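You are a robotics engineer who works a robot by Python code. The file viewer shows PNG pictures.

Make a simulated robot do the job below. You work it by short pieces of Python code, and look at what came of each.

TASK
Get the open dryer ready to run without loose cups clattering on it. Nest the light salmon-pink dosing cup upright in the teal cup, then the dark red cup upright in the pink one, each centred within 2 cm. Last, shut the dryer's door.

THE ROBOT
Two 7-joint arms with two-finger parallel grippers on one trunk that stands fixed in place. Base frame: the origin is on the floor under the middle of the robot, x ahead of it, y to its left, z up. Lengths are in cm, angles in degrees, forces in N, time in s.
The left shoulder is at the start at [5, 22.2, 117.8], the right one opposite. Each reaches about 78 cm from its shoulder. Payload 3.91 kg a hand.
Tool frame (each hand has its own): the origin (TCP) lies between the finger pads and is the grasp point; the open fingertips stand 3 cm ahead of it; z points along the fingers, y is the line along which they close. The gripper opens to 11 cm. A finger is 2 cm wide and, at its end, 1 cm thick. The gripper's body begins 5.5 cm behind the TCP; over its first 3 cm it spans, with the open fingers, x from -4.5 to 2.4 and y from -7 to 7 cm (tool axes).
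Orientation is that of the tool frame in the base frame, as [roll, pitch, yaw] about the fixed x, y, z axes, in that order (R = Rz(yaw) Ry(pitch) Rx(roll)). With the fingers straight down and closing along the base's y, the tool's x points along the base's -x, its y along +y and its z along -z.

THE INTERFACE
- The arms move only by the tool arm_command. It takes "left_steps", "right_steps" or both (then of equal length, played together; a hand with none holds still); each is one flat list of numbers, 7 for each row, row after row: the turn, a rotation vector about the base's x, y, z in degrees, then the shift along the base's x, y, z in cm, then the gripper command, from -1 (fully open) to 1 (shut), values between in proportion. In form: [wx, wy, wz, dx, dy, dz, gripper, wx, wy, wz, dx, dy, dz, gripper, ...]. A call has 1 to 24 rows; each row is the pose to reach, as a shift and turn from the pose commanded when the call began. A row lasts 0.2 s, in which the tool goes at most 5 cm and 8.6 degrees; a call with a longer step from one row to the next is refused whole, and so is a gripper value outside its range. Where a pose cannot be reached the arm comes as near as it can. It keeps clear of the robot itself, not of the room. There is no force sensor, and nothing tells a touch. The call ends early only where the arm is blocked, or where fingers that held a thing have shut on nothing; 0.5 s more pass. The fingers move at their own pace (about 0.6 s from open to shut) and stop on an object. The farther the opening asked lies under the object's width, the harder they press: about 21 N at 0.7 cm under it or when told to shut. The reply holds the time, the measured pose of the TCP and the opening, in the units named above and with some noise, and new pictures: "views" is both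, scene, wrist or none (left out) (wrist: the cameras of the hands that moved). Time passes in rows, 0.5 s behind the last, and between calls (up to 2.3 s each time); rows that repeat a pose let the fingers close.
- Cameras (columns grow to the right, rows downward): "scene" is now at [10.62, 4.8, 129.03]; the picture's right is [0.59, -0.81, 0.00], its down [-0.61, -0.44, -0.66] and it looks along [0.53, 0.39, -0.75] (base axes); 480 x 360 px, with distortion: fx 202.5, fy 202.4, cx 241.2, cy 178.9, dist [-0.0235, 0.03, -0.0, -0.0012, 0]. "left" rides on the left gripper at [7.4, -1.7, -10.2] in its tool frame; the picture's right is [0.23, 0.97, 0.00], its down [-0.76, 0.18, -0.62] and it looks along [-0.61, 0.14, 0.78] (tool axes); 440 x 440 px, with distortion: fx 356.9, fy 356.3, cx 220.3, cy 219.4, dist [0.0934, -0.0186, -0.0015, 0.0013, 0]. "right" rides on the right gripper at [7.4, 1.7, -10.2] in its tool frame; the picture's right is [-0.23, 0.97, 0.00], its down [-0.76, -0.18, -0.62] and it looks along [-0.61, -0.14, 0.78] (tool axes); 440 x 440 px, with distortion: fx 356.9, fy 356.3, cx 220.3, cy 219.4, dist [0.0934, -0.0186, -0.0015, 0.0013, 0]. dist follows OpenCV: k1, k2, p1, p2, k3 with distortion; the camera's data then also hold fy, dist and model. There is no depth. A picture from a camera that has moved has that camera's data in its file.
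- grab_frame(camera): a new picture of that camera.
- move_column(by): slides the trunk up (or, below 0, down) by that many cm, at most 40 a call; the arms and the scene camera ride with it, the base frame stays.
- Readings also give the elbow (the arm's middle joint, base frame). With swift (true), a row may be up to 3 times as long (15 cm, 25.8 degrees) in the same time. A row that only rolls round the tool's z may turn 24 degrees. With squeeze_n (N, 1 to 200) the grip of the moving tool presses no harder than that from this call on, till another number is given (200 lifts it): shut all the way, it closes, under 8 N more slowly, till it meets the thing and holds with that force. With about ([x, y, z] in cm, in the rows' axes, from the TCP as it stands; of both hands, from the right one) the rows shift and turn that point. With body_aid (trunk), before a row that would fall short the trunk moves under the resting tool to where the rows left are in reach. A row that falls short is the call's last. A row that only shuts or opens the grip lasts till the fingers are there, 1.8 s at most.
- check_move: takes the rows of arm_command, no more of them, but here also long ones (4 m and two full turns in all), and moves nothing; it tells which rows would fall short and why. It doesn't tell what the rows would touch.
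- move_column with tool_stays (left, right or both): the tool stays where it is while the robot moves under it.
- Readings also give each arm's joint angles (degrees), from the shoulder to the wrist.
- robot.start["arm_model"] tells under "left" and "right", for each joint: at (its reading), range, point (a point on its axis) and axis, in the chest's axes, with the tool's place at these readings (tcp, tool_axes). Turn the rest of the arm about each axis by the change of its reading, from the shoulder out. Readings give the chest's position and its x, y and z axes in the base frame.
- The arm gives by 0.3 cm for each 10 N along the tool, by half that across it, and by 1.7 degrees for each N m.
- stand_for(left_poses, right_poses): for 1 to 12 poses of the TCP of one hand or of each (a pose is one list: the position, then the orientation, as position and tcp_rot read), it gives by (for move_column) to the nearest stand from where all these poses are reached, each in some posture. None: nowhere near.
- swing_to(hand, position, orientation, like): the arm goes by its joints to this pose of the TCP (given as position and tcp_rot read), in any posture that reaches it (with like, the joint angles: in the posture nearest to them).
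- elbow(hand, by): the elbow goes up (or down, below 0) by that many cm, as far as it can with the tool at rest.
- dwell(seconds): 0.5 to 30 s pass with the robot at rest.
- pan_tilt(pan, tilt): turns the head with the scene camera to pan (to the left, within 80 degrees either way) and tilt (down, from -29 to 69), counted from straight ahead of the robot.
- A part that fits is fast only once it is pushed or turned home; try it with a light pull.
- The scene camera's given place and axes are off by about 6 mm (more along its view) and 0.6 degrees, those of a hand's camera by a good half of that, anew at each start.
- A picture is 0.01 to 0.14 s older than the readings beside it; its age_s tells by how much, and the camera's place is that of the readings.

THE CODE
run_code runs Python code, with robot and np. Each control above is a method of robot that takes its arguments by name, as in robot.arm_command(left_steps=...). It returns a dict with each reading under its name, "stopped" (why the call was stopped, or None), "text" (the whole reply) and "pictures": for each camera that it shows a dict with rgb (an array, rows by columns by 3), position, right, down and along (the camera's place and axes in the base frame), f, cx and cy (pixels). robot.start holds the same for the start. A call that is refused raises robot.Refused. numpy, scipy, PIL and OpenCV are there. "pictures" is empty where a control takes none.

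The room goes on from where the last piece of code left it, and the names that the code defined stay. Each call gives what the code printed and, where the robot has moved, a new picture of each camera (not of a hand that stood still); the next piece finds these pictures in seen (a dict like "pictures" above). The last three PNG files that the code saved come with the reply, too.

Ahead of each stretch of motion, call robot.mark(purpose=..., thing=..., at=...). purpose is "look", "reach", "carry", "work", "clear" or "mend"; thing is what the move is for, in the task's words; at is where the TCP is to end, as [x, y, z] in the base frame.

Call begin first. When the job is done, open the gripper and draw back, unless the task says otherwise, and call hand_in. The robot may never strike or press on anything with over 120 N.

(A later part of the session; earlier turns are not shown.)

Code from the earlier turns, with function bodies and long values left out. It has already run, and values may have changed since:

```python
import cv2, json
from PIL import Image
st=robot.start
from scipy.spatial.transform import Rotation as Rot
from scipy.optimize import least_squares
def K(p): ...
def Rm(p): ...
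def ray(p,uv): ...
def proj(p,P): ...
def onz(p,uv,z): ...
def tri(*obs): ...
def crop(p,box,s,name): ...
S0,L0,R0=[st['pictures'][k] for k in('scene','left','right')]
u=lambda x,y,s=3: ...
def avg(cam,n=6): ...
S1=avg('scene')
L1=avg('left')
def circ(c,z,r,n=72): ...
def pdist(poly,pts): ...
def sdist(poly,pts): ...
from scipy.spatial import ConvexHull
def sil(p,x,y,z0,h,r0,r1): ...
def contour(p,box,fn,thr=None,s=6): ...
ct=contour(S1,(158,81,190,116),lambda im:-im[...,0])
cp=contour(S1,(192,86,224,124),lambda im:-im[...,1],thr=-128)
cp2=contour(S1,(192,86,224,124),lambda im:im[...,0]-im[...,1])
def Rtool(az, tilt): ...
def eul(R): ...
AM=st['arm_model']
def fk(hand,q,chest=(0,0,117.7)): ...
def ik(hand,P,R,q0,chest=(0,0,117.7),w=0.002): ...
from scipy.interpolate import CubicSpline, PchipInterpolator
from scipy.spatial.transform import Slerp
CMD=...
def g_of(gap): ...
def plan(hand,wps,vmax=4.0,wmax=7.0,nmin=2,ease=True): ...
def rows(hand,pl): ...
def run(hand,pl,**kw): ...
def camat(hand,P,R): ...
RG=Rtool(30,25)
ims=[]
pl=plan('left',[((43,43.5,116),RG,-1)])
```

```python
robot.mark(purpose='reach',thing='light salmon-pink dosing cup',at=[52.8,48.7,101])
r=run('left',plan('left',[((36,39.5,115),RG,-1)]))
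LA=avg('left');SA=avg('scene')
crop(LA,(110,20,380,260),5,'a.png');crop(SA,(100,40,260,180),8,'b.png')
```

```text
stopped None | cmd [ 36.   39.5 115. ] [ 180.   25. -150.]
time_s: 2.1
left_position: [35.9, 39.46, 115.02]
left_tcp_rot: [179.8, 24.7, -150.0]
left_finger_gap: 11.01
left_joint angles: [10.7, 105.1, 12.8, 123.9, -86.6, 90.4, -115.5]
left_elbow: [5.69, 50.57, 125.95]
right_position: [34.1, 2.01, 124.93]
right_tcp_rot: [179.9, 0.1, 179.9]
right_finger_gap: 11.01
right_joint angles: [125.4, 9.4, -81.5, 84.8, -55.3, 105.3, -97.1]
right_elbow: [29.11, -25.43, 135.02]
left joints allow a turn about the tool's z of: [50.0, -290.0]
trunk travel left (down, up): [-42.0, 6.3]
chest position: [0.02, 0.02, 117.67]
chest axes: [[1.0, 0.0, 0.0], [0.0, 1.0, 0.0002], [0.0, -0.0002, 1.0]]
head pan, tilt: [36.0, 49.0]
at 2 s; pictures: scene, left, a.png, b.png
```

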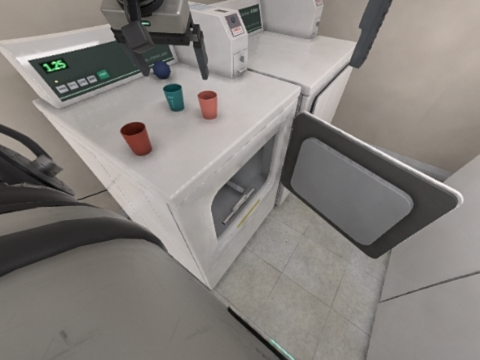

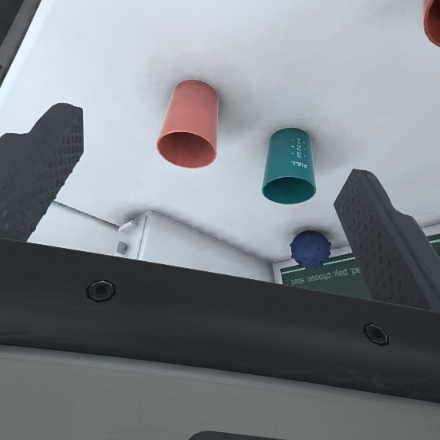

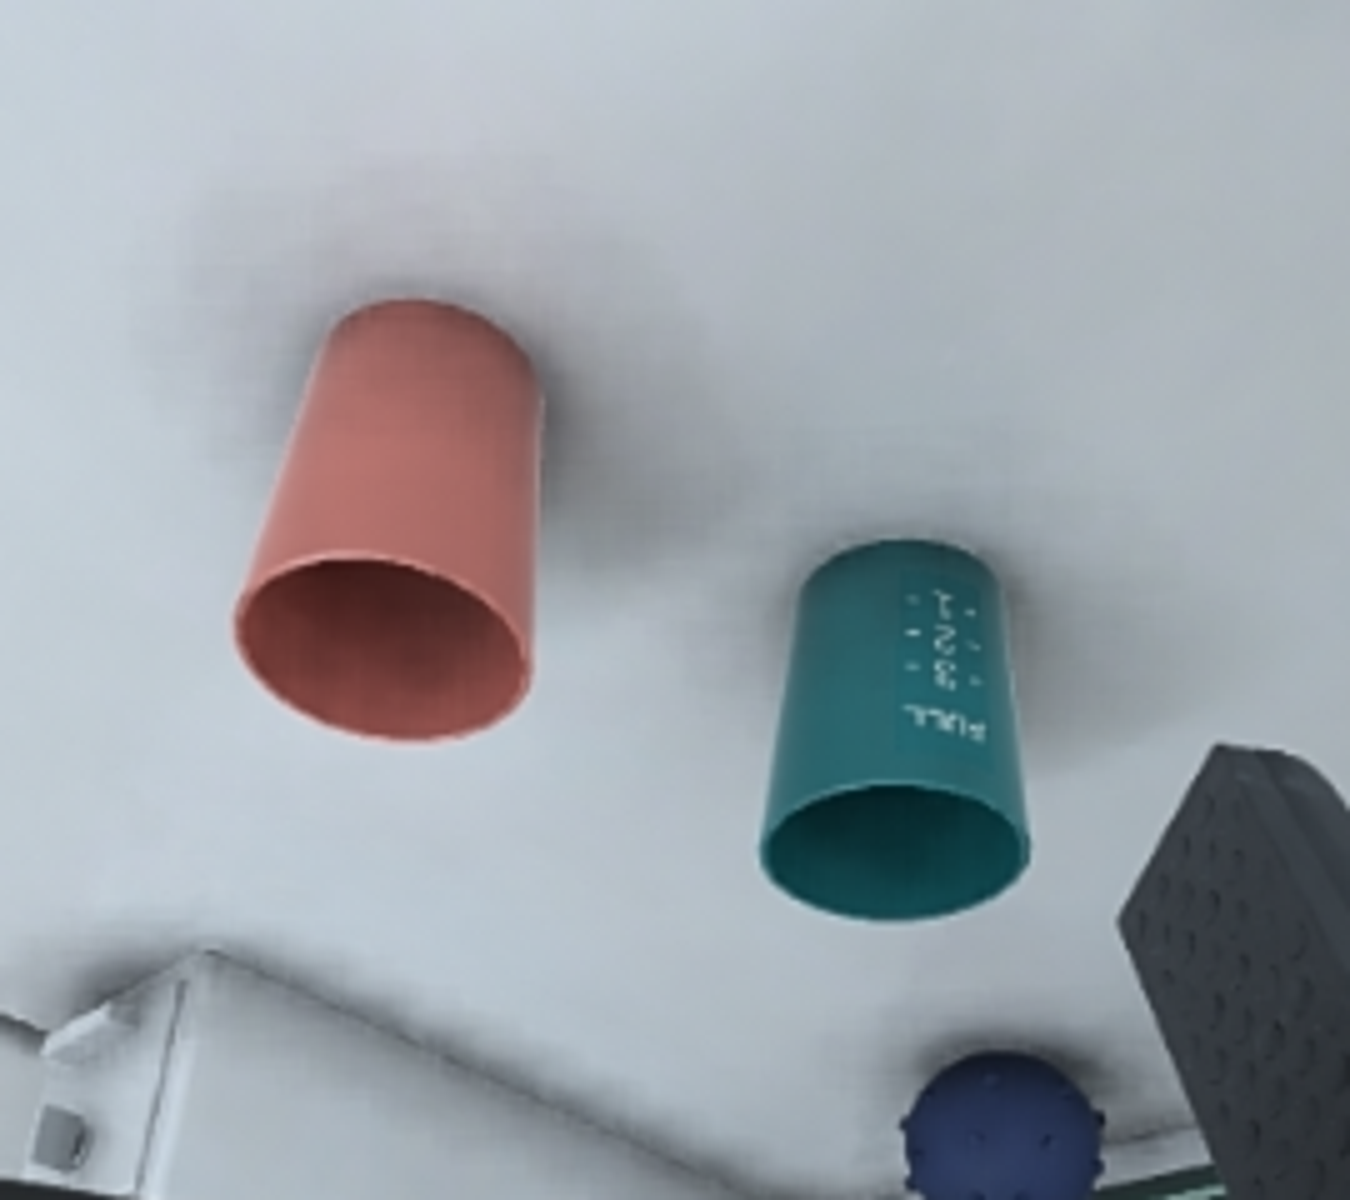

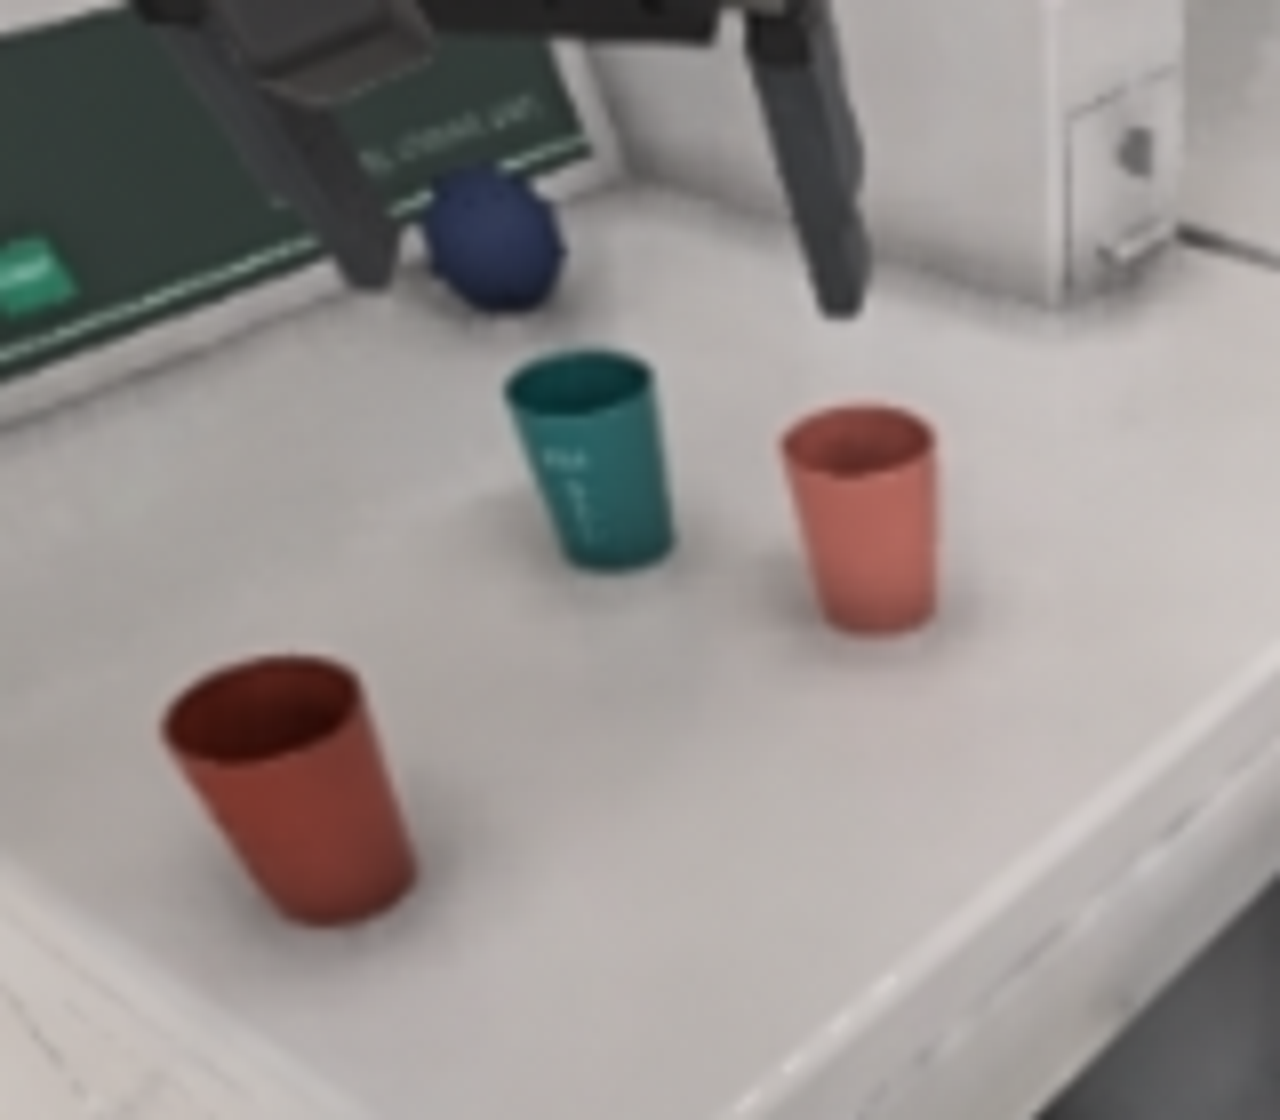

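```python
from scipy.ndimage import map_coordinates
def resample(poly,step):
    c=np.r_[poly,poly[:1]];s=np.r_[0,np.cumsum(np.linalg.norm(np.diff(c,axis=0),axis=1))]
    t=np.arange(0,s[-1],step);f=lambda t:np.c_[np.interp(t%s[-1],s,c[:,0]),np.interp(t%s[-1],s,c[:,1])]
    P=f(t);T=f(t+.7)-f(t-.7);T/=np.linalg.norm(T,axis=1)[:,None];N=np.c_[T[:,1],-T[:,0]]
    N*=np.sign(((P-P.mean(0))*N).sum(1))[:,None];return P,N
def edges(p,poly,col,w=3,step=2,bgok=True):
    im=p['rgb'].astype(float);P,N=resample(poly,step);out=[];d=np.arange(-w-3,w+3.01,.1)
    ch={'pink':1,'red':1,'teal':0}[col]
    for a,n in zip(P,N):
        q=a+d[:,None]*n
        if q.min()<1 or q[:,0].max()>im.shape[1]-2 or q[:,1].max()>im.shape[0]-2:continue
        v=np.stack([map_coordinates(im[...,k],[q[:,1],q[:,0]],order=1) for k in range(3)],1)
        s=np.convolve(v[:,ch],np.ones(9)/9,'same');g=np.gradient(s);g[:30]=0;g[-30:]=0;i=g.argmax()
        if g[i]<0.8:continue
        ci,co=v[i-25],v[i+25];sg=-1 if col=='teal' else 1
        if sg*(ci[0]-ci[1])<15 or co.mean()<100 or abs(co[0]-co[1])>25:continue
        out.append(q[i])
    return np.array(out)
def rough(p,box,col):
    return contour(p,box,(lambda im:im[...,1]-im[...,0]) if col=='teal' else (lambda im:im[...,0]-im[...,1]),s=3)
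def getE(p,box,col):
    c=rough(p,box,col);return edges(p,c[ConvexHull(c).vertices],col,w=2.5,step=1.5)
OBS=[(SA,'pink',getE(SA,(192,86,224,124),'pink')),(SA,'teal',getE(SA,(158,81,190,116),'teal')),(SA,'red',getE(SA,(114,116,158,160),'red')),
 (LA,'pink',getE(LA,(145,70,230,180),'pink')),(LA,'teal',getE(LA,(250,120,325,212),'teal'))]
X0={'pink':(53.5,49.1),'teal':(50.3,61.4),'red':(29,52)}
for p,n,e in OBS:
    r=least_squares(lambda v:sdist(sil(p,v[0],v[1],92,v[2],v[3],v[4]),e),[*X0[n],7.2,2.3,2.85],diff_step=1e-4,loss='soft_l1',f_scale=.3)
    print(p['f'],n,len(e),r.x,np.std(r.fun).round(2))
names=['pink','teal','red']
def joint(OBS,v0):
    def f(v): return np.concatenate([sdist(sil(p,*v[4+2*names.index(n):6+2*names.index(n)],*v[:4]),e) for p,n,e in OBS]+[1e-3*(v-v0)])
    r=least_squares(f,v0,diff_step=1e-5,loss='soft_l1',f_scale=.5);print(r.x,np.std(r.fun).round(2));return r.x
V=joint(OBS,np.array([92,7.2,2.3,2.85,53.5,49.1,50.3,61.4,29,52]))
```

```text
202.5 pink 55 [53.27 48.84  7.11  2.36  2.96] 0.19
202.5 teal 52 [50.26 61.29  7.18  2.34  2.93] 0.22
202.5 red 67 [29.34 52.24  7.06  2.42  2.97] 0.21
356.9 pink 159 [52.03 47.6   7.13  2.32  2.98] 0.42
356.9 teal 144 [49.08 59.88  7.1   2.38  2.98] 0.28
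[93.32  6.8   2.25  2.84 50.96 46.94 48.08 58.62 28.65 50.51] 0.66
at 2 s; pictures: none, as the robot has not moved
```

```python
robot.mark(purpose='reach',thing='light salmon-pink dosing cup',at=[50.3,46.5,101.8])
r=run('left',plan('left',[((46,44.2,106.5),RG,g_of(10))]))
LB=avg('left');SB=avg('scene')
crop(LB,(110,0,440,260),4,'a.png');crop(SB,(100,40,260,180),8,'b.png')
```

```text
stopped None | cmd [ 46.   44.2 106.5] [ 180.   25. -150.]
time_s: 3.5
left_position: [46.0, 44.14, 106.69]
left_tcp_rot: [-180.0, 24.9, -150.2]
left_finger_gap: 10.01
left_joint angles: [-23.1, 115.2, 18.2, 104.7, -90.6, 63.4, -121.4]
left_elbow: [12.25, 49.02, 129.08]
right_position: [34.1, 2.02, 124.93]
right_tcp_rot: [179.9, 0.1, 179.9]
right_finger_gap: 11.01
right_joint angles: [125.4, 9.4, -81.5, 84.8, -55.3, 105.3, -97.1]
right_elbow: [29.11, -25.43, 135.02]
left joints allow a turn about the tool's z of: [50.0, -290.0]
trunk travel left (down, up): [-42.0, 6.3]
chest position: [0.03, 0.03, 117.67]
chest axes: [[1.0, 0.0, -0.0001], [0.0, 1.0, 0.0001], [0.0001, -0.0001, 1.0]]
head pan, tilt: [36.0, 49.0]
at 4 s; pictures: scene, left, a.png, b.png
```

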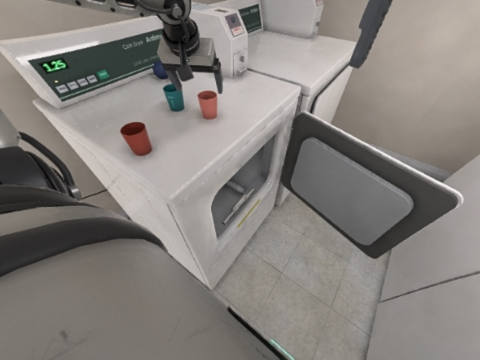

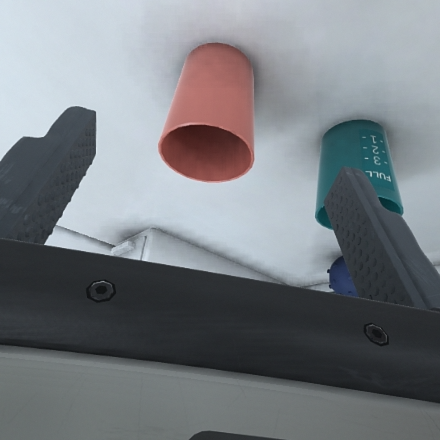

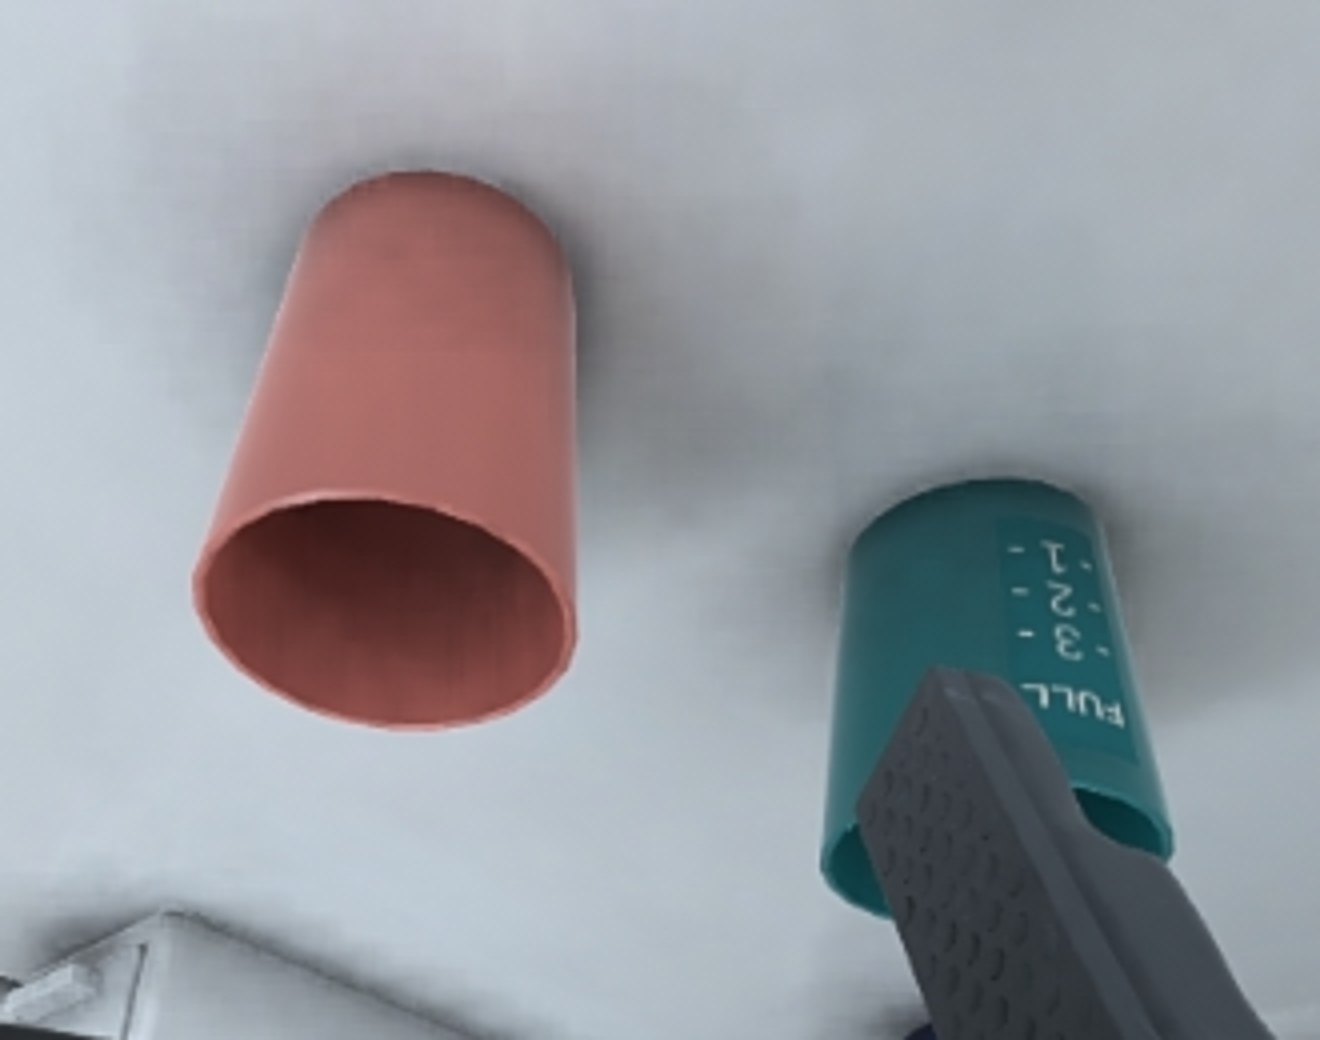

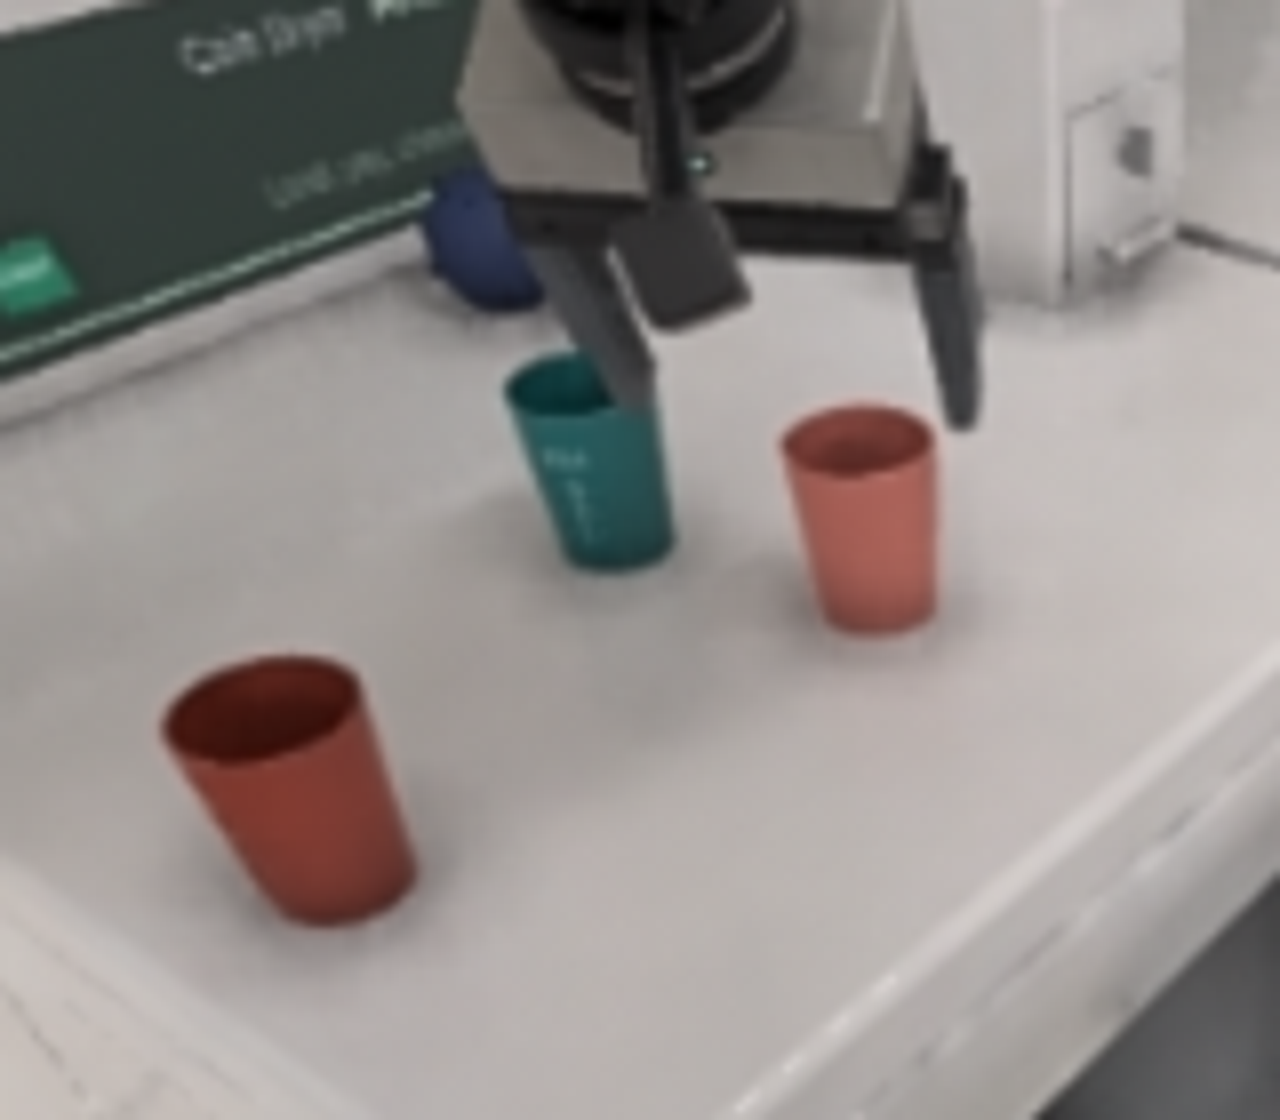

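```python
OBS+= [(LB,'pink',getE(LB,(148,30,268,192),'pink')),(LB,'teal',edges(LB,sil(LB,*V[6:8],*V[:4]),'teal',w=7))]
OBS+= [(L1,'red',edges(L1,sil(L1,*V[8:10],*V[:4]),'red',w=8)),(LA,'red',edges(LA,sil(LA,*V[8:10],*V[:4]),'red',w=10))]
print([len(o[2]) for o in OBS])
# nominal mount
Rt0=Rot.from_euler('xyz',st['left_tcp_rot'],degrees=True)
MC=Rt0.inv().apply(L0['position']-np.array(st['left_position']));MR=Rt0.inv().apply(Rm(L0))
print(MC,MR)
TC=dict(L0);TC.update(position=MC,right=MR[0],down=MR[1],along=MR[2])
tips=[((1,-5.5,3),u(247,323)),((-1,-5.5,3),u(251,457)),((1,5.5,3),u(1059,507)),((-1,5.5,3),u(1001,612))]
for P,uv in tips:
    o,d=ray(TC,uv);print(P,proj(TC,P),np.array(uv),o+d*(P[1]-o[1])/d[1],o+d*(3-o[2])/d[2])
def corr(p,e):
    q=dict(p);M=Rm(p);q['position']=p['position']+M.T@e[:3];M2=Rot.from_rotvec(np.radians(e[3:])).as_matrix()@M
    q['right'],q['down'],q['along']=M2;return q
print('hand only');Vh=joint([o for o in OBS if o[0]['f']>300 and len(o[2])>3],V)
def bundle(OBS,v0,usetips):
    def f(v):
        eS,eL=v[10:16],v[16:22];o=[]
        for p,n,e in OBS:
            if len(e)<4: continue
            i=names.index(n);o.append(sdist(sil(corr(p,eS if p['f']<300 else eL),*v[4+2*i:6+2*i],*v[:4]),e)*np.sqrt(12/len(e))/.4)
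        o+=[eS/.5,eL/.25]
        if usetips:o.append(np.concatenate([proj(corr(TC,eL),(P[0]*v[22],P[1],P[2]+v[23]))[0]-uv for P,uv in tips])/1.5)
        o.append([(v[22]-1)/.1,v[23]/.1])
        return np.concatenate(o)
    r=least_squares(lambda d:f(v0+d-1),np.ones(len(v0)),diff_step=1e-3,loss='soft_l1');x=v0+r.x-1
    print(x[:10],x[10:16],x[16:22],x[22:],r.cost);print(' sd',np.sqrt(np.diag(np.linalg.inv(r.jac.T@r.jac)))[:10]);return x
B=bundle(OBS,np.r_[V,np.zeros(12),1,0],False);B=bundle(OBS,B,True)
```

```text
[55, 52, 67, 159, 144, 239, 121, 30, 23]
[  7.46  -1.82 -10.26] [[ 0.23  0.97  0.  ]
 [-0.76  0.18 -0.62]
 [-0.61  0.14  0.78]]
(1, -5.5, 3) [[ 87.16 112.89]] [ 82.   107.33] [ 1.47 -5.5   2.38] [ 1.17 -5.68  3.  ]
(-1, -5.5, 3) [[ 87.59 158.76]] [ 83.33 152.  ] [-0.37 -5.5   2.44] [-0.72 -5.66  3.  ]
(1, 5.5, 3) [[354.57 170.5 ]] [352.67 168.67] [0.96 5.5  3.22] [1.06 5.38 3.  ]
(-1, 5.5, 3) [[334.08 207.45]] [333.33 203.67] [-0.95  5.5   3.23] [-0.81  5.38  3.  ]
hand only
[91.83  7.22  2.41  3.02 52.3  47.63 49.22 60.03 28.44 51.19] 0.72
[92.73  7.04  2.34  2.95 51.27 46.72 48.34 58.77 27.89 50.32] [-0.06  0.47 -1.53  0.72 -0.34 -0.13] [ 0.22 -0.16 -0.95  0.15  0.65  0.18] [1. 0.] 53.408481500094695
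 sd [0.36 0.04 0.02 0.02 0.15 0.29 0.13 0.3  0.1  0.28]
[92.67  7.09  2.36  2.96 51.59 47.4  48.5  59.45 28.03 50.78] [ 0.    0.17 -1.36  0.64 -0.13  0.2 ] [ 0.45  0.23 -0.53  0.07  0.37  0.66] [ 0.99 -0.04] 76.69227174852497
 sd [0.17 0.04 0.02 0.02 0.14 0.1  0.12 0.14 0.08 0.1 ]
at 4 s; pictures: none, as the robot has not moved
```

```python
for i in range(4):
    g=robot.grab_frame(camera='left');p=g['pictures']['left'];print(g.get('left_position'),g.get('left_tcp_rot'),p['position'],p['along']*100,p['right']*100)
print(LB['position'],LB['along']*100)
def show(p,items,box,s,name):
    im=np.array(crop(p,box,s,name))
    for pts,col,line in items:
        q=((np.array(pts)-box[:2]+.5)*s-.5)
        if line: cv2.polylines(im,[q.round().astype(np.int32)],True,col,1)
        else:
            for a in q: cv2.circle(im,tuple(map(int,a.round())),2,col,-1)
    Image.fromarray(im).save(name)
for p,n,e in OBS:
    i=names.index(n);d=sdist(sil(corr(p,B[10:16] if p['f']<300 else B[16:22]),*B[4+2*i:6+2*i],*B[:4]),e);print(n,p['position'],d.mean().round(2),d.std().round(2))
    if len(e)>40:
        r=least_squares(lambda v:sdist(sil(p,v[0],v[1],92,v[2],v[3],v[4]),e),[*X0[n],7.2,2.3,2.85],diff_step=1e-4,loss='soft_l1',f_scale=.3);print('   ',r.x,r.fun.std())
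for p,nm,box,s in((LA,'a.png',(130,0,440,230),4),(LB,'b.png',(130,20,440,250),4),(L1,'c.png',(340,140,440,260),8)):
    it=[]
    for q,n,e in OBS:
        if q is p:
            i=names.index(n);it+=[(e,(255,255,0),0),(sil(corr(p,B[16:22]),*B[4+2*i:6+2*i],*B[:4]),(0,0,255),1)]
    show(p,it,box,s,nm)
```

```text
None None [ 37.13  37.09 112.87] [ 69.41  55.92 -45.35] [-66.2   74.32  -9.68]
None None [ 37.13  37.09 112.87] [ 69.41  55.92 -45.35] [-66.2   74.32  -9.68]
None None [ 37.13  37.09 112.87] [ 69.41  55.92 -45.35] [-66.2   74.32  -9.68]
None None [ 37.13  37.09 112.87] [ 69.41  55.92 -45.35] [-66.2   74.32  -9.68]
[ 37.13  37.09 112.87] [ 69.41  55.92 -45.35]
pink [ 10.62   4.79 129.03] -0.14 0.2
    [53.27 48.84  7.11  2.36  2.96] 0.18986291556387766
teal [ 10.62   4.79 129.03] -0.2 0.24
    [50.26 61.29  7.18  2.34  2.93] 0.21807667634575592
red [ 10.62   4.79 129.03] -0.07 0.23
    [29.34 52.24  7.06  2.42  2.97] 0.21056263209601578
pink [ 27.18  32.45 121.2 ] -0.2 0.45
    [52.03 47.6   7.13  2.32  2.98] 0.4180896100877056
teal [ 27.18  32.45 121.2 ] -0.15 0.33
    [49.08 59.88  7.1   2.38  2.98] 0.2807850922491695
pink [ 37.13  37.09 112.87] 0.21 0.48
    [52.15 47.5   7.22  2.36  2.99] 0.47238863297295364
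teal [ 37.13  37.09 112.87] 0.09 0.36
    [49.16 59.87  7.16  2.4   3.02] 0.3285266834594439
red [  8.37  21.11 131.96] -0.05 0.54
red [ 27.18  32.45 121.2 ] -0.22 0.81
at 4 s; pictures: a.png, b.png, c.png
```

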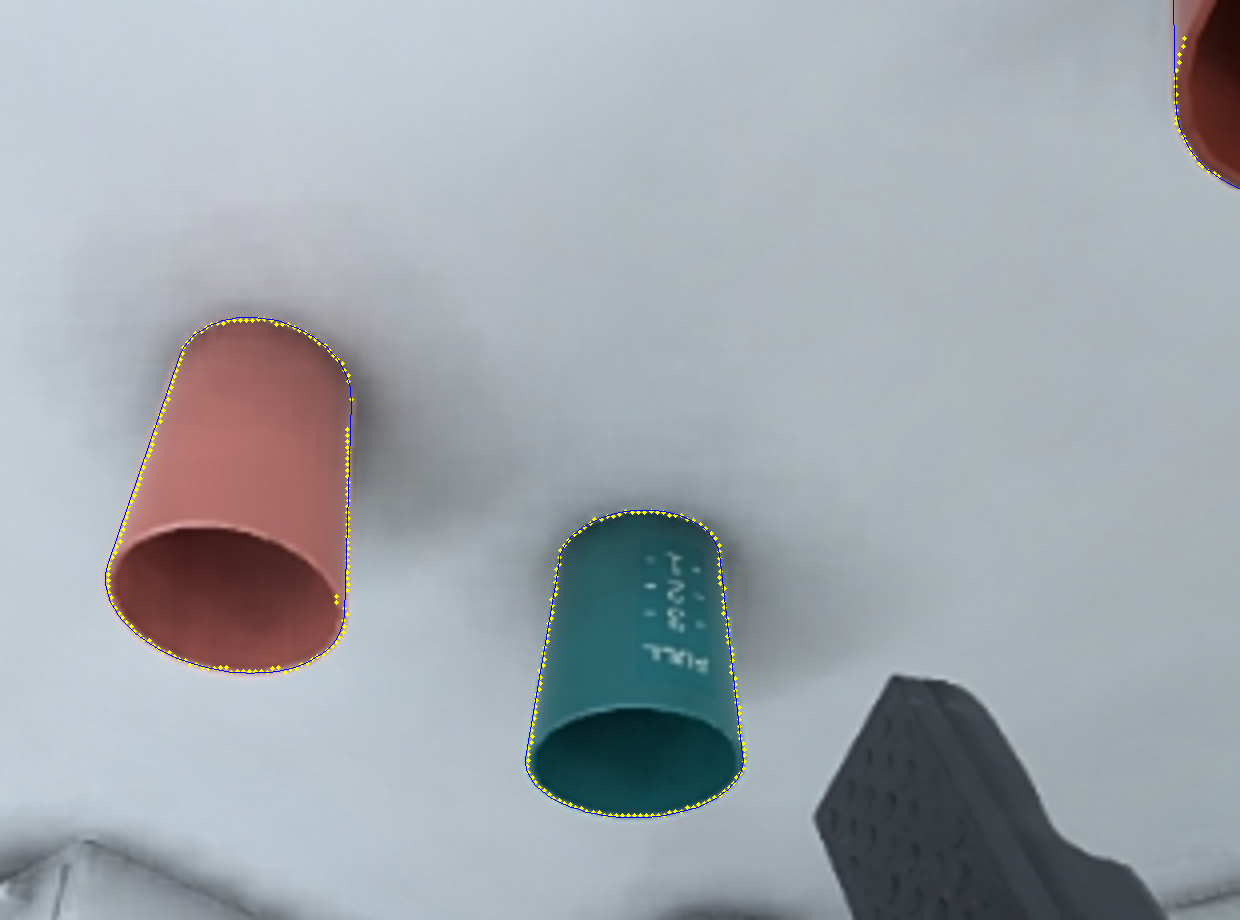

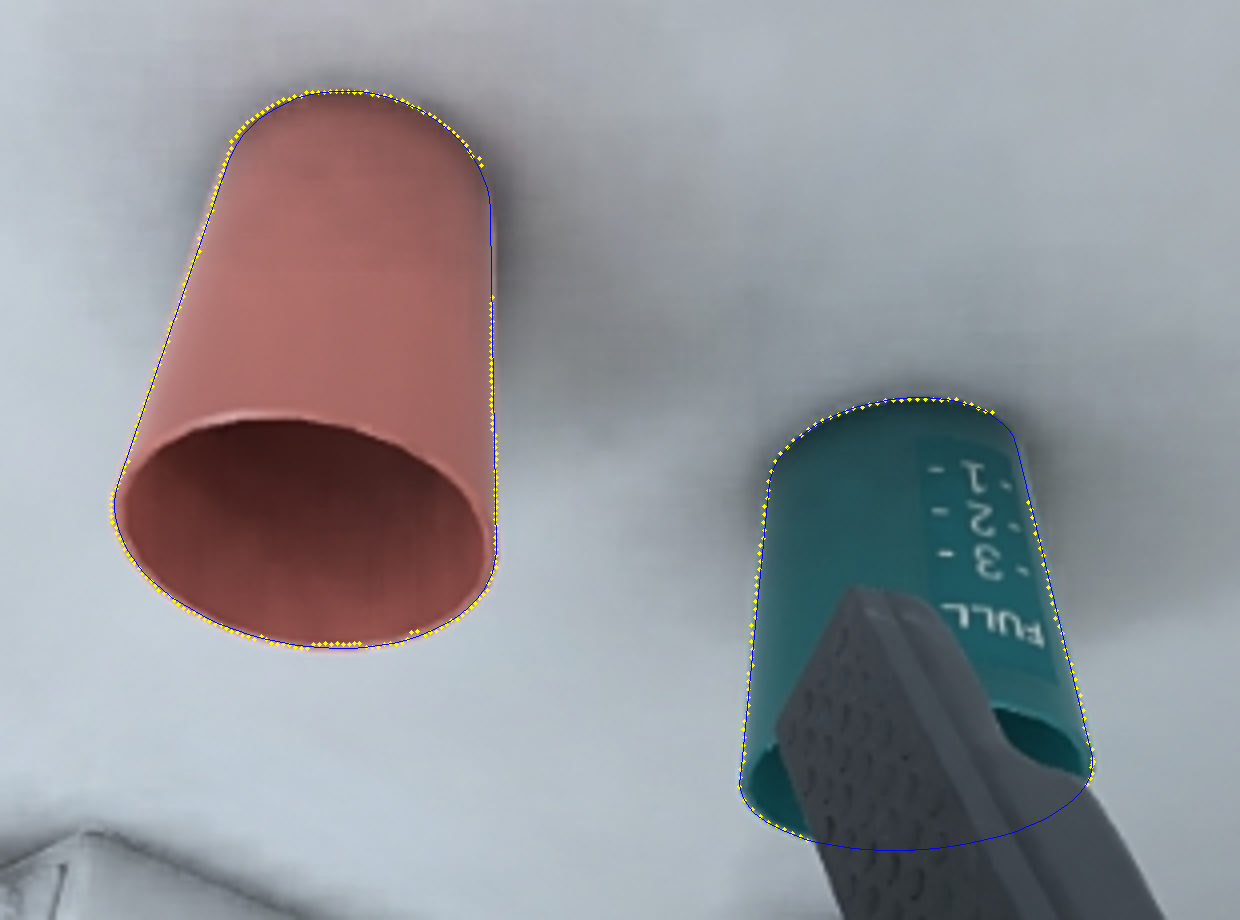

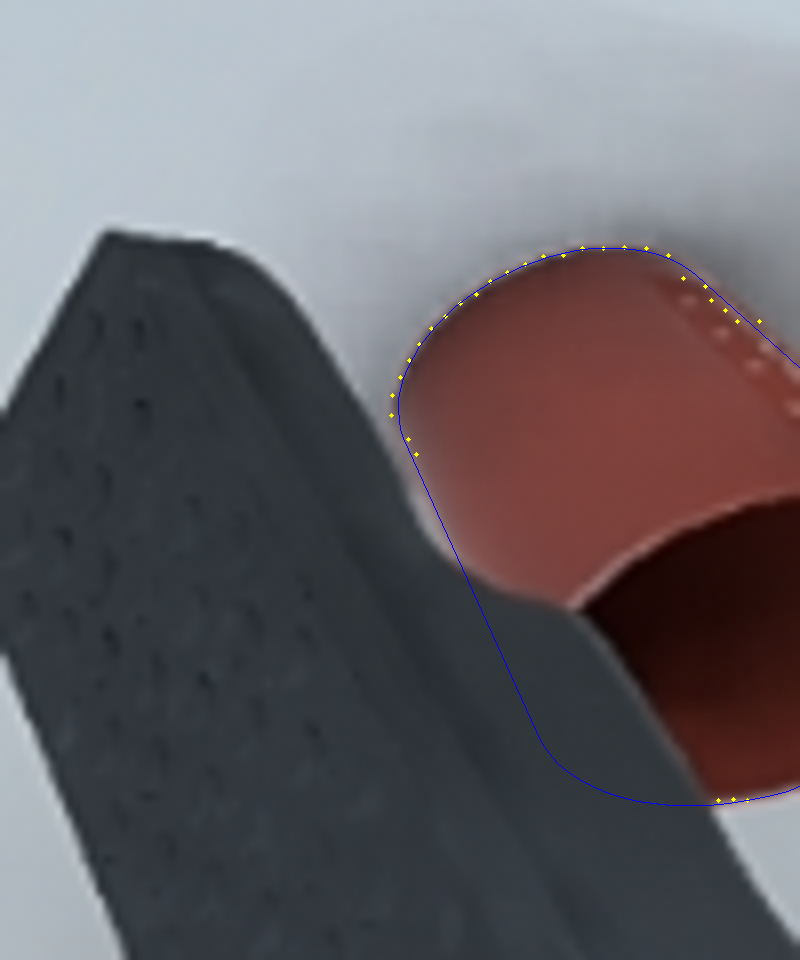

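```python
ZT=RG.apply([0,0,1.])
Pg=np.array([51.8,47.5,99.45])-1.8*ZT
robot.mark(purpose='reach',thing='light salmon-pink dosing cup',at=list(map(float,Pg)))
r=run('left',plan('left',[(Pg-2.5*ZT,RG,g_of(8.5)),(Pg,RG,g_of(8))],vmax=3))
LC=avg('left',3);SC=avg('scene',3)
show(LC,[(sil(corr(LC,B[16:22]),*B[4:6],*B[:4]),(0,0,255),1),(sil(LC,*Vh[4:6],*Vh[:4]),(0,255,0),1)],(60,20,440,300),3,'a.png');crop(SC,(150,50,260,140),10,'b.png')
```

```text
stopped None | cmd [ 51.14  47.12 101.08] [ 180.   25. -150.]
time_s: 4.9
left_position: [50.99, 47.09, 101.11]
left_tcp_rot: [179.8, 25.2, -150.3]
left_finger_gap: 7.95
left_joint angles: [-42.4, 121.9, 22.5, 89.9, -86.9, 50.4, -126.1]
left_elbow: [17.52, 47.11, 128.32]
right_position: [34.1, 2.02, 124.93]
right_tcp_rot: [179.9, 0.1, 179.9]
right_finger_gap: 11.01
right_joint angles: [125.4, 9.4, -81.5, 84.8, -55.3, 105.3, -97.1]
right_elbow: [29.11, -25.43, 135.02]
left joints allow a turn about the tool's z of: [40.0, -300.0]
trunk travel left (down, up): [-42.0, 6.3]
chest position: [0.02, 0.03, 117.67]
chest axes: [[1.0, 0.0, 0.0], [0.0, 1.0, 0.0001], [0.0, -0.0001, 1.0]]
head pan, tilt: [36.0, 49.0]
at 5 s; pictures: scene, left, a.png, b.png
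```

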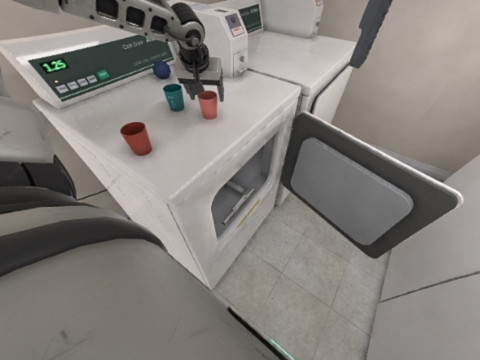

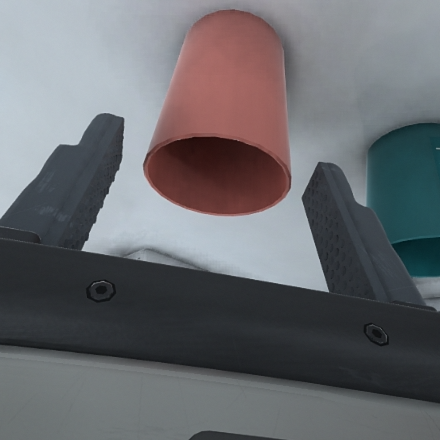

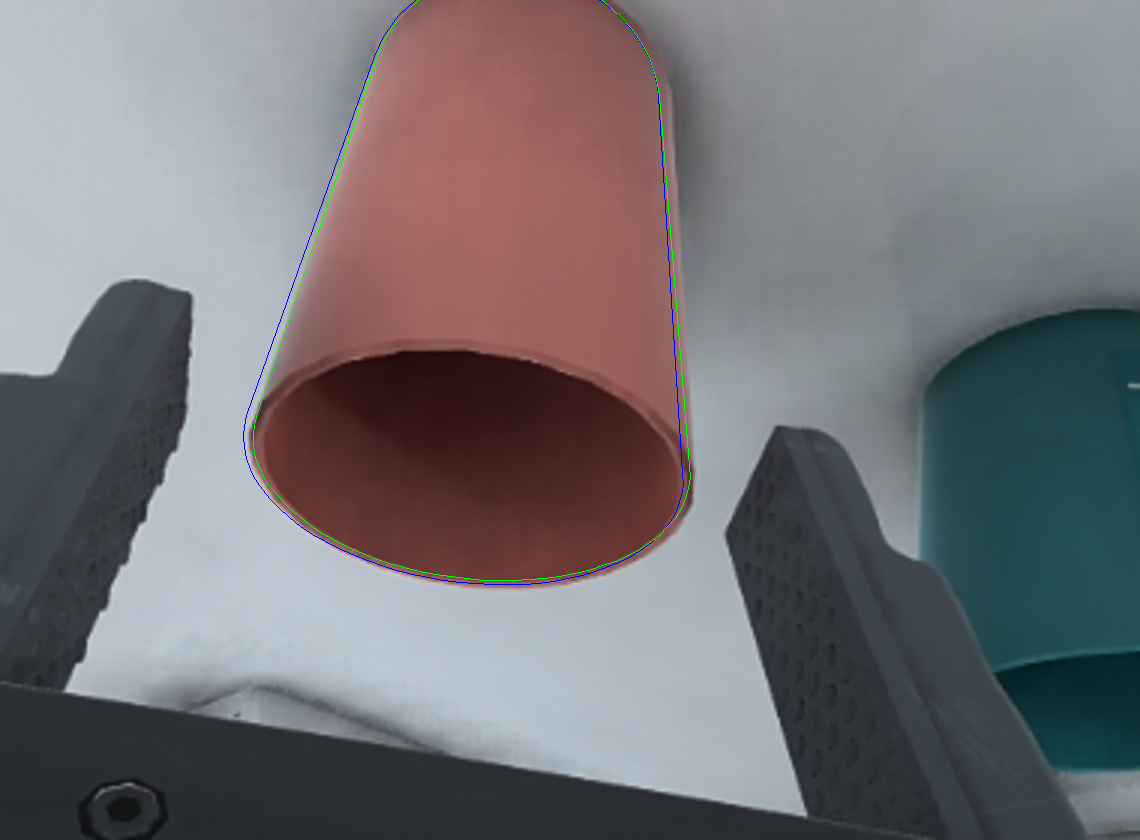

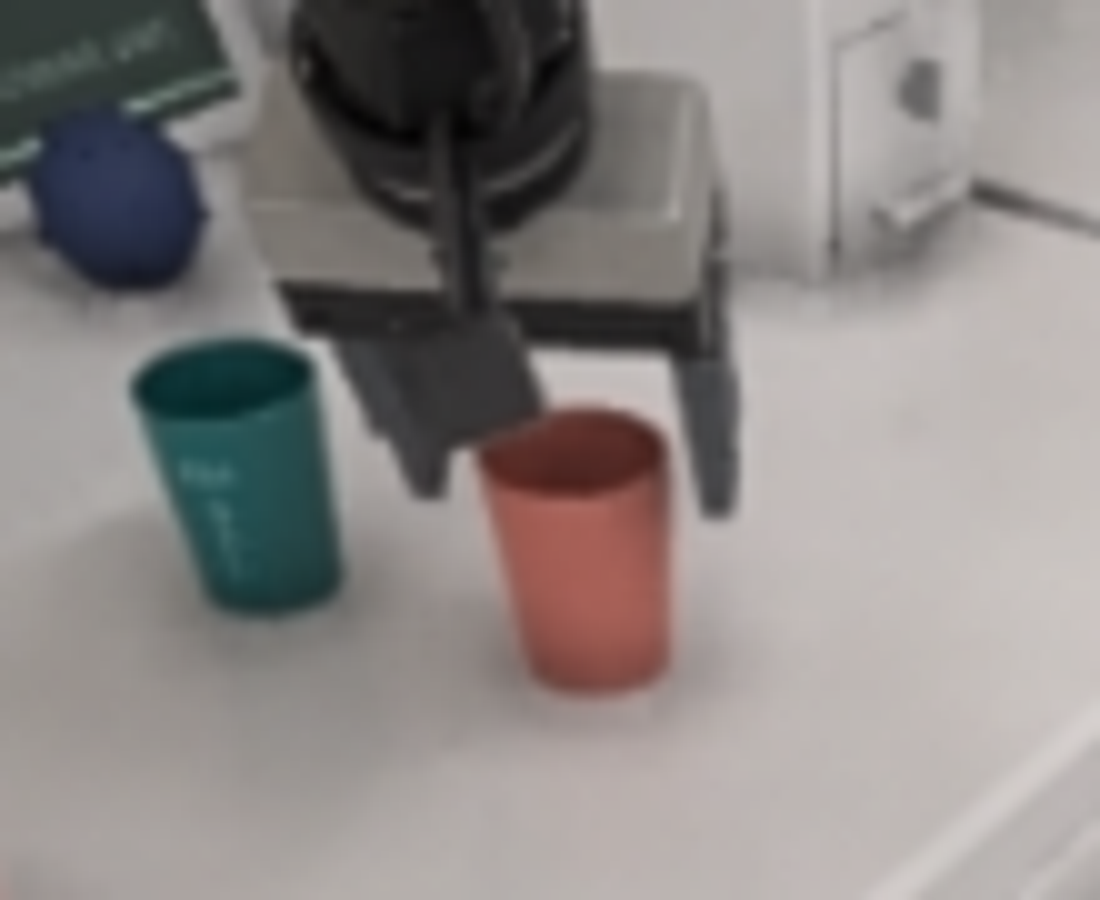

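```python
rC=r
OBS+=[(LC,'pink',edges(LC,sil(LC,*Vh[4:6],*Vh[:4])+[1,1],'pink',w=5,step=3)),(LC,'teal',edges(LC,sil(LC,*Vh[6:8],*Vh[:4]),'teal',w=6,step=3))]
uc=lambda x,y,s,b:((x+.5)/s-.5+b[0],(y+.5)/s-.5+b[1])
tips+=[((1,-3.98,3),uc(191,294,3,(60,20))),((1,3.98,3),uc(778,425,3,(60,20))),((-1,3.98,3),uc(725,534,3,(60,20)))]
Vh=joint([o for o in OBS if o[0]['f']>300 and len(o[2])>3],V)
def bundle(OBS,v0,stips=[]):
    views=[]
    for p,n,e in OBS:
        if p['f']>300 and not any(p is q for q in views):views.append(p)
    v0=np.r_[v0[:24],np.zeros(6*len(views))]
    def f(v):
        eS,eL=v[10:16],v[16:22];o=[];ev=v[24:].reshape(-1,6)
        for p,n,e in OBS:
            if len(e)<4: continue
            ee=eS if p['f']<300 else eL+ev[[p is q for q in views].index(True)]
            i=names.index(n);o.append(sdist(sil(corr(p,ee),*v[4+2*i:6+2*i],*v[:4]),e[::2])*np.sqrt(16/len(e))/.5)
        o+=[eS/[.5,.5,.9,.5,.5,.5],eL/[.25,.25,.45,.3,.3,.3],(ev/[.04,.04,.04,.07,.07,.07]).ravel()]
        o.append(np.concatenate([proj(corr(TC,eL),(P[0]*v[22],P[1],P[2]+v[23]))[0]-uv for P,uv in tips])/1.5)
        for p,P,uv in stips:o.append((proj(corr(p,eS),P)[0]-uv)/.5)
        o.append([(v[22]-1)/.1,v[23]/.1])
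        return np.concatenate(o)
    r=least_squares(lambda d:f(v0+d-10),10*np.ones(len(v0)),diff_step=1e-4,loss='soft_l1',max_nfev=30);x=v0+r.x-10
    print(x[:10],x[10:16],x[16:22],x[22:24],r.cost);print(' sd',np.sqrt(np.diag(np.linalg.inv(r.jac.T@r.jac)))[:10]);return x
def pose(r,h='left'): return np.array(r[h+'_position']),Rot.from_euler('xyz',r[h+'_tcp_rot'],degrees=True)
Pm,Rr=pose(rC)
stips=[(SC,Pm+Rr.apply([1,-4.45,3]),uc(717,519,10,(150,50))),(SC,Pm+Rr.apply([1,4.45,3]),uc(429,499,10,(150,50)))]
B=bundle(OBS,B);B=bundle(OBS,B,stips)
for v in(Vh,B):print('rim centre in tool',Rr.inv().apply(np.array([v[4],v[5],v[0]+v[1]])-Pm))
```

```text
[92.15  7.18  2.36  2.98 52.03 47.46 49.02 59.69 28.41 50.91] 0.77
[92.55  7.04  2.33  2.94 51.95 47.58 48.93 59.62 28.57 50.89] [ 0.08  0.1  -0.32  0.36  0.    0.11] [ 0.12  0.08  0.11  0.39 -0.05  0.34] [ 0.95 -0.06] 29.58575810765368
 sd [0.15 0.05 0.02 0.02 0.1  0.07 0.09 0.12 0.07 0.1 ]
[92.5   7.04  2.33  2.95 51.96 47.6  48.93 59.64 28.58 50.91] [ 0.07  0.14 -0.24  0.37  0.03  0.05] [ 0.12  0.06  0.14  0.36 -0.06  0.34] [ 0.95 -0.02] 30.225795358923758
 sd [0.13 0.05 0.02 0.02 0.09 0.07 0.09 0.12 0.07 0.1 ]
rim centre in tool [-0.22 -0.2   2.07]
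rim centre in tool [-0.32 -0.05  1.89]
at 5 s; pictures: none, as the robot has not moved
```

```python
Pg2=Pg+[.25,.1,-.05]
robot.mark(purpose='reach',thing='light salmon-pink dosing cup',at=list(map(float,Pg2)))
r=run('left',[(Pg2,RG,g_of(7.3)),(Pg2,RG,1)],squeeze_n=10,views='wrist');rG=r;LG=r['pictures']['left']
if 5.3<r['left_finger_gap']<6.3:
    D=np.r_[B[6:8]-B[4:6],0]
    robot.mark(purpose='carry',thing='light salmon-pink dosing cup',at=list(map(float,Pg2+D+[0,0,2])))
    r=run('left',plan('left',[(Pg2+[0,0,5]+.05*D,RG,1),(Pg2+.4*D+[0,0,9.3],RG,1),(Pg2+D+[0,0,8.3],RG,1)],vmax=3))
    rD=r;LD=avg('left',3);SD=avg('scene',3)
    Image.fromarray(np.hstack([LG['rgb'][:300,60:400],LD['rgb'][:300,60:400]])).resize((2040,900),Image.BICUBIC).save('a.png');crop(SD,(130,40,240,130),10,'b.png')
```

```text
stopped None | cmd [ 51.39  47.22 101.03] [ 180.   25. -150.]
time_s: 6.7
left_position: [51.33, 47.24, 101.13]
left_tcp_rot: [180.0, 24.8, -150.3]
left_finger_gap: 5.8
left_joint angles: [-43.2, 122.2, 23.0, 88.7, -85.8, 50.5, -127.2]
left_elbow: [17.54, 47.17, 128.35]
right_position: [34.1, 2.03, 124.93]
right_tcp_rot: [179.9, 0.1, 179.9]
right_finger_gap: 11.01
right_joint angles: [125.4, 9.4, -81.5, 84.8, -55.3, 105.3, -97.1]
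right_elbow: [29.11, -25.43, 135.02]
left joints allow a turn about the tool's z of: [40.0, -300.0]
trunk travel left (down, up): [-42.0, 6.3]
chest position: [0.02, 0.04, 117.67]
chest axes: [[1.0, 0.0, 0.0], [0.0, 1.0, 0.0], [0.0, 0.0, 1.0]]
head pan, tilt: [36.0, 49.0]
stopped None | cmd [ 48.37  59.26 109.33] [ 180.   25. -150.]
time_s: 9.0
left_position: [48.23, 59.3, 109.37]
left_tcp_rot: [180.0, 24.8, -150.2]
left_finger_gap: 5.8
left_joint angles: [-32.1, 113.3, 24.1, 70.8, -78.0, 64.2, -156.3]
left_elbow: [13.25, 49.19, 127.29]
right_position: [34.1, 2.04, 124.94]
right_tcp_rot: [179.9, 0.1, 179.9]
right_finger_gap: 11.01
right_joint angles: [125.5, 9.4, -81.4, 84.6, -55.3, 105.4, -97.1]
right_elbow: [29.08, -25.09, 135.36]
left joints allow a turn about the tool's z of: [10.0, -360.0]
trunk travel left (down, up): [-42.0, 6.3]
chest position: [0.01, 0.07, 117.71]
chest axes: [[1.0, 0.0, 0.0], [0.0, 1.0, -0.0001], [0.0, 0.0001, 1.0]]
head pan, tilt: [36.0, 49.0]
at 9 s; pictures: scene, left, b.png
```

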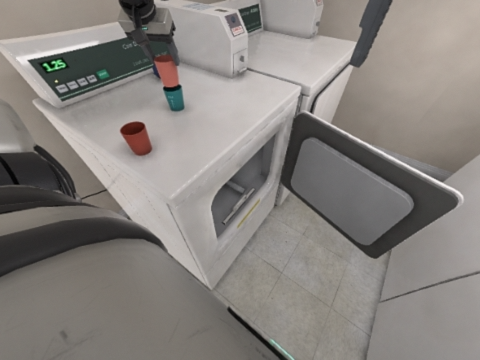

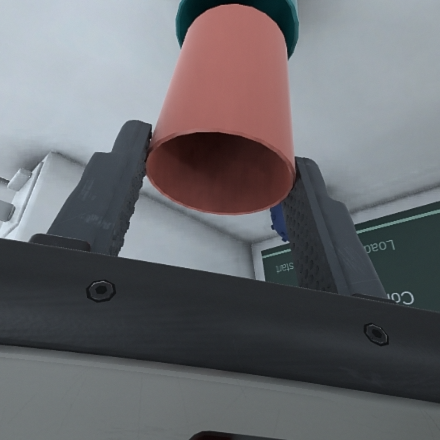

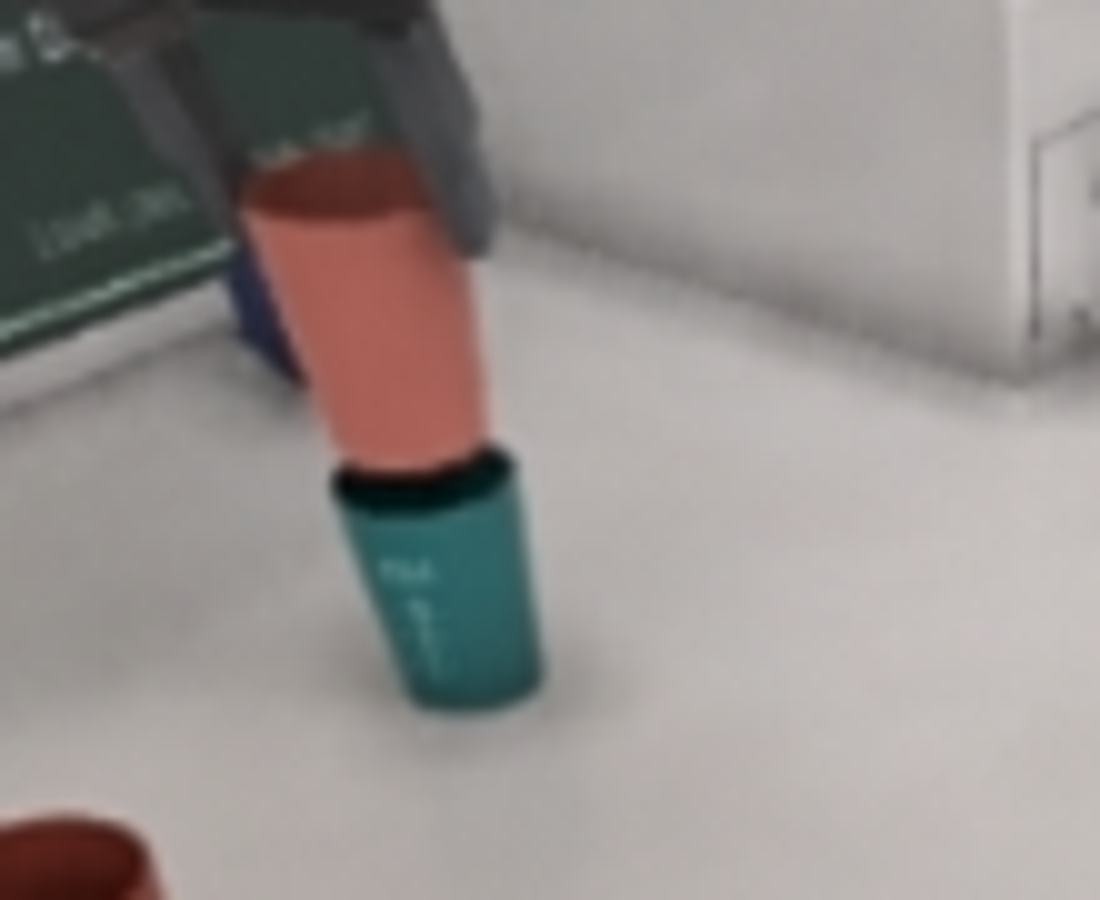

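```python
Image.fromarray(np.hstack([LG['rgb'][:260,100:340],LD['rgb'][:260,100:340]])).resize((1440,780),Image.BICUBIC).save('a.png')
def heldpos(c,rG,rD):
    P1,R1_=pose(rG);P2,R2=pose(rD);return P2+R2.apply(R1_.inv().apply(np.array(c)-P1))
c=heldpos([B[4],B[5],B[0]],rG,rD);print(c,B[6:8])
for p,e,box,s,nm in((LD,B[16:22],(120,0,330,230),5,'b.png'),(SD,B[10:16],(135,45,205,120),14,'c.png')):
    q=corr(p,e)
    show(p,[(sil(q,*c,*B[1:4]),(0,0,255),1),(proj(q,circ(B[6:8],B[0]+B[1],B[3])),(255,255,0),1),(sil(q,*B[6:8],*B[:4]),(0,255,0),1)],box,s,nm)
```

```text
[ 48.86  59.66 100.74] [48.93 59.64]
at 9 s; pictures: a.png, b.png, c.png
```

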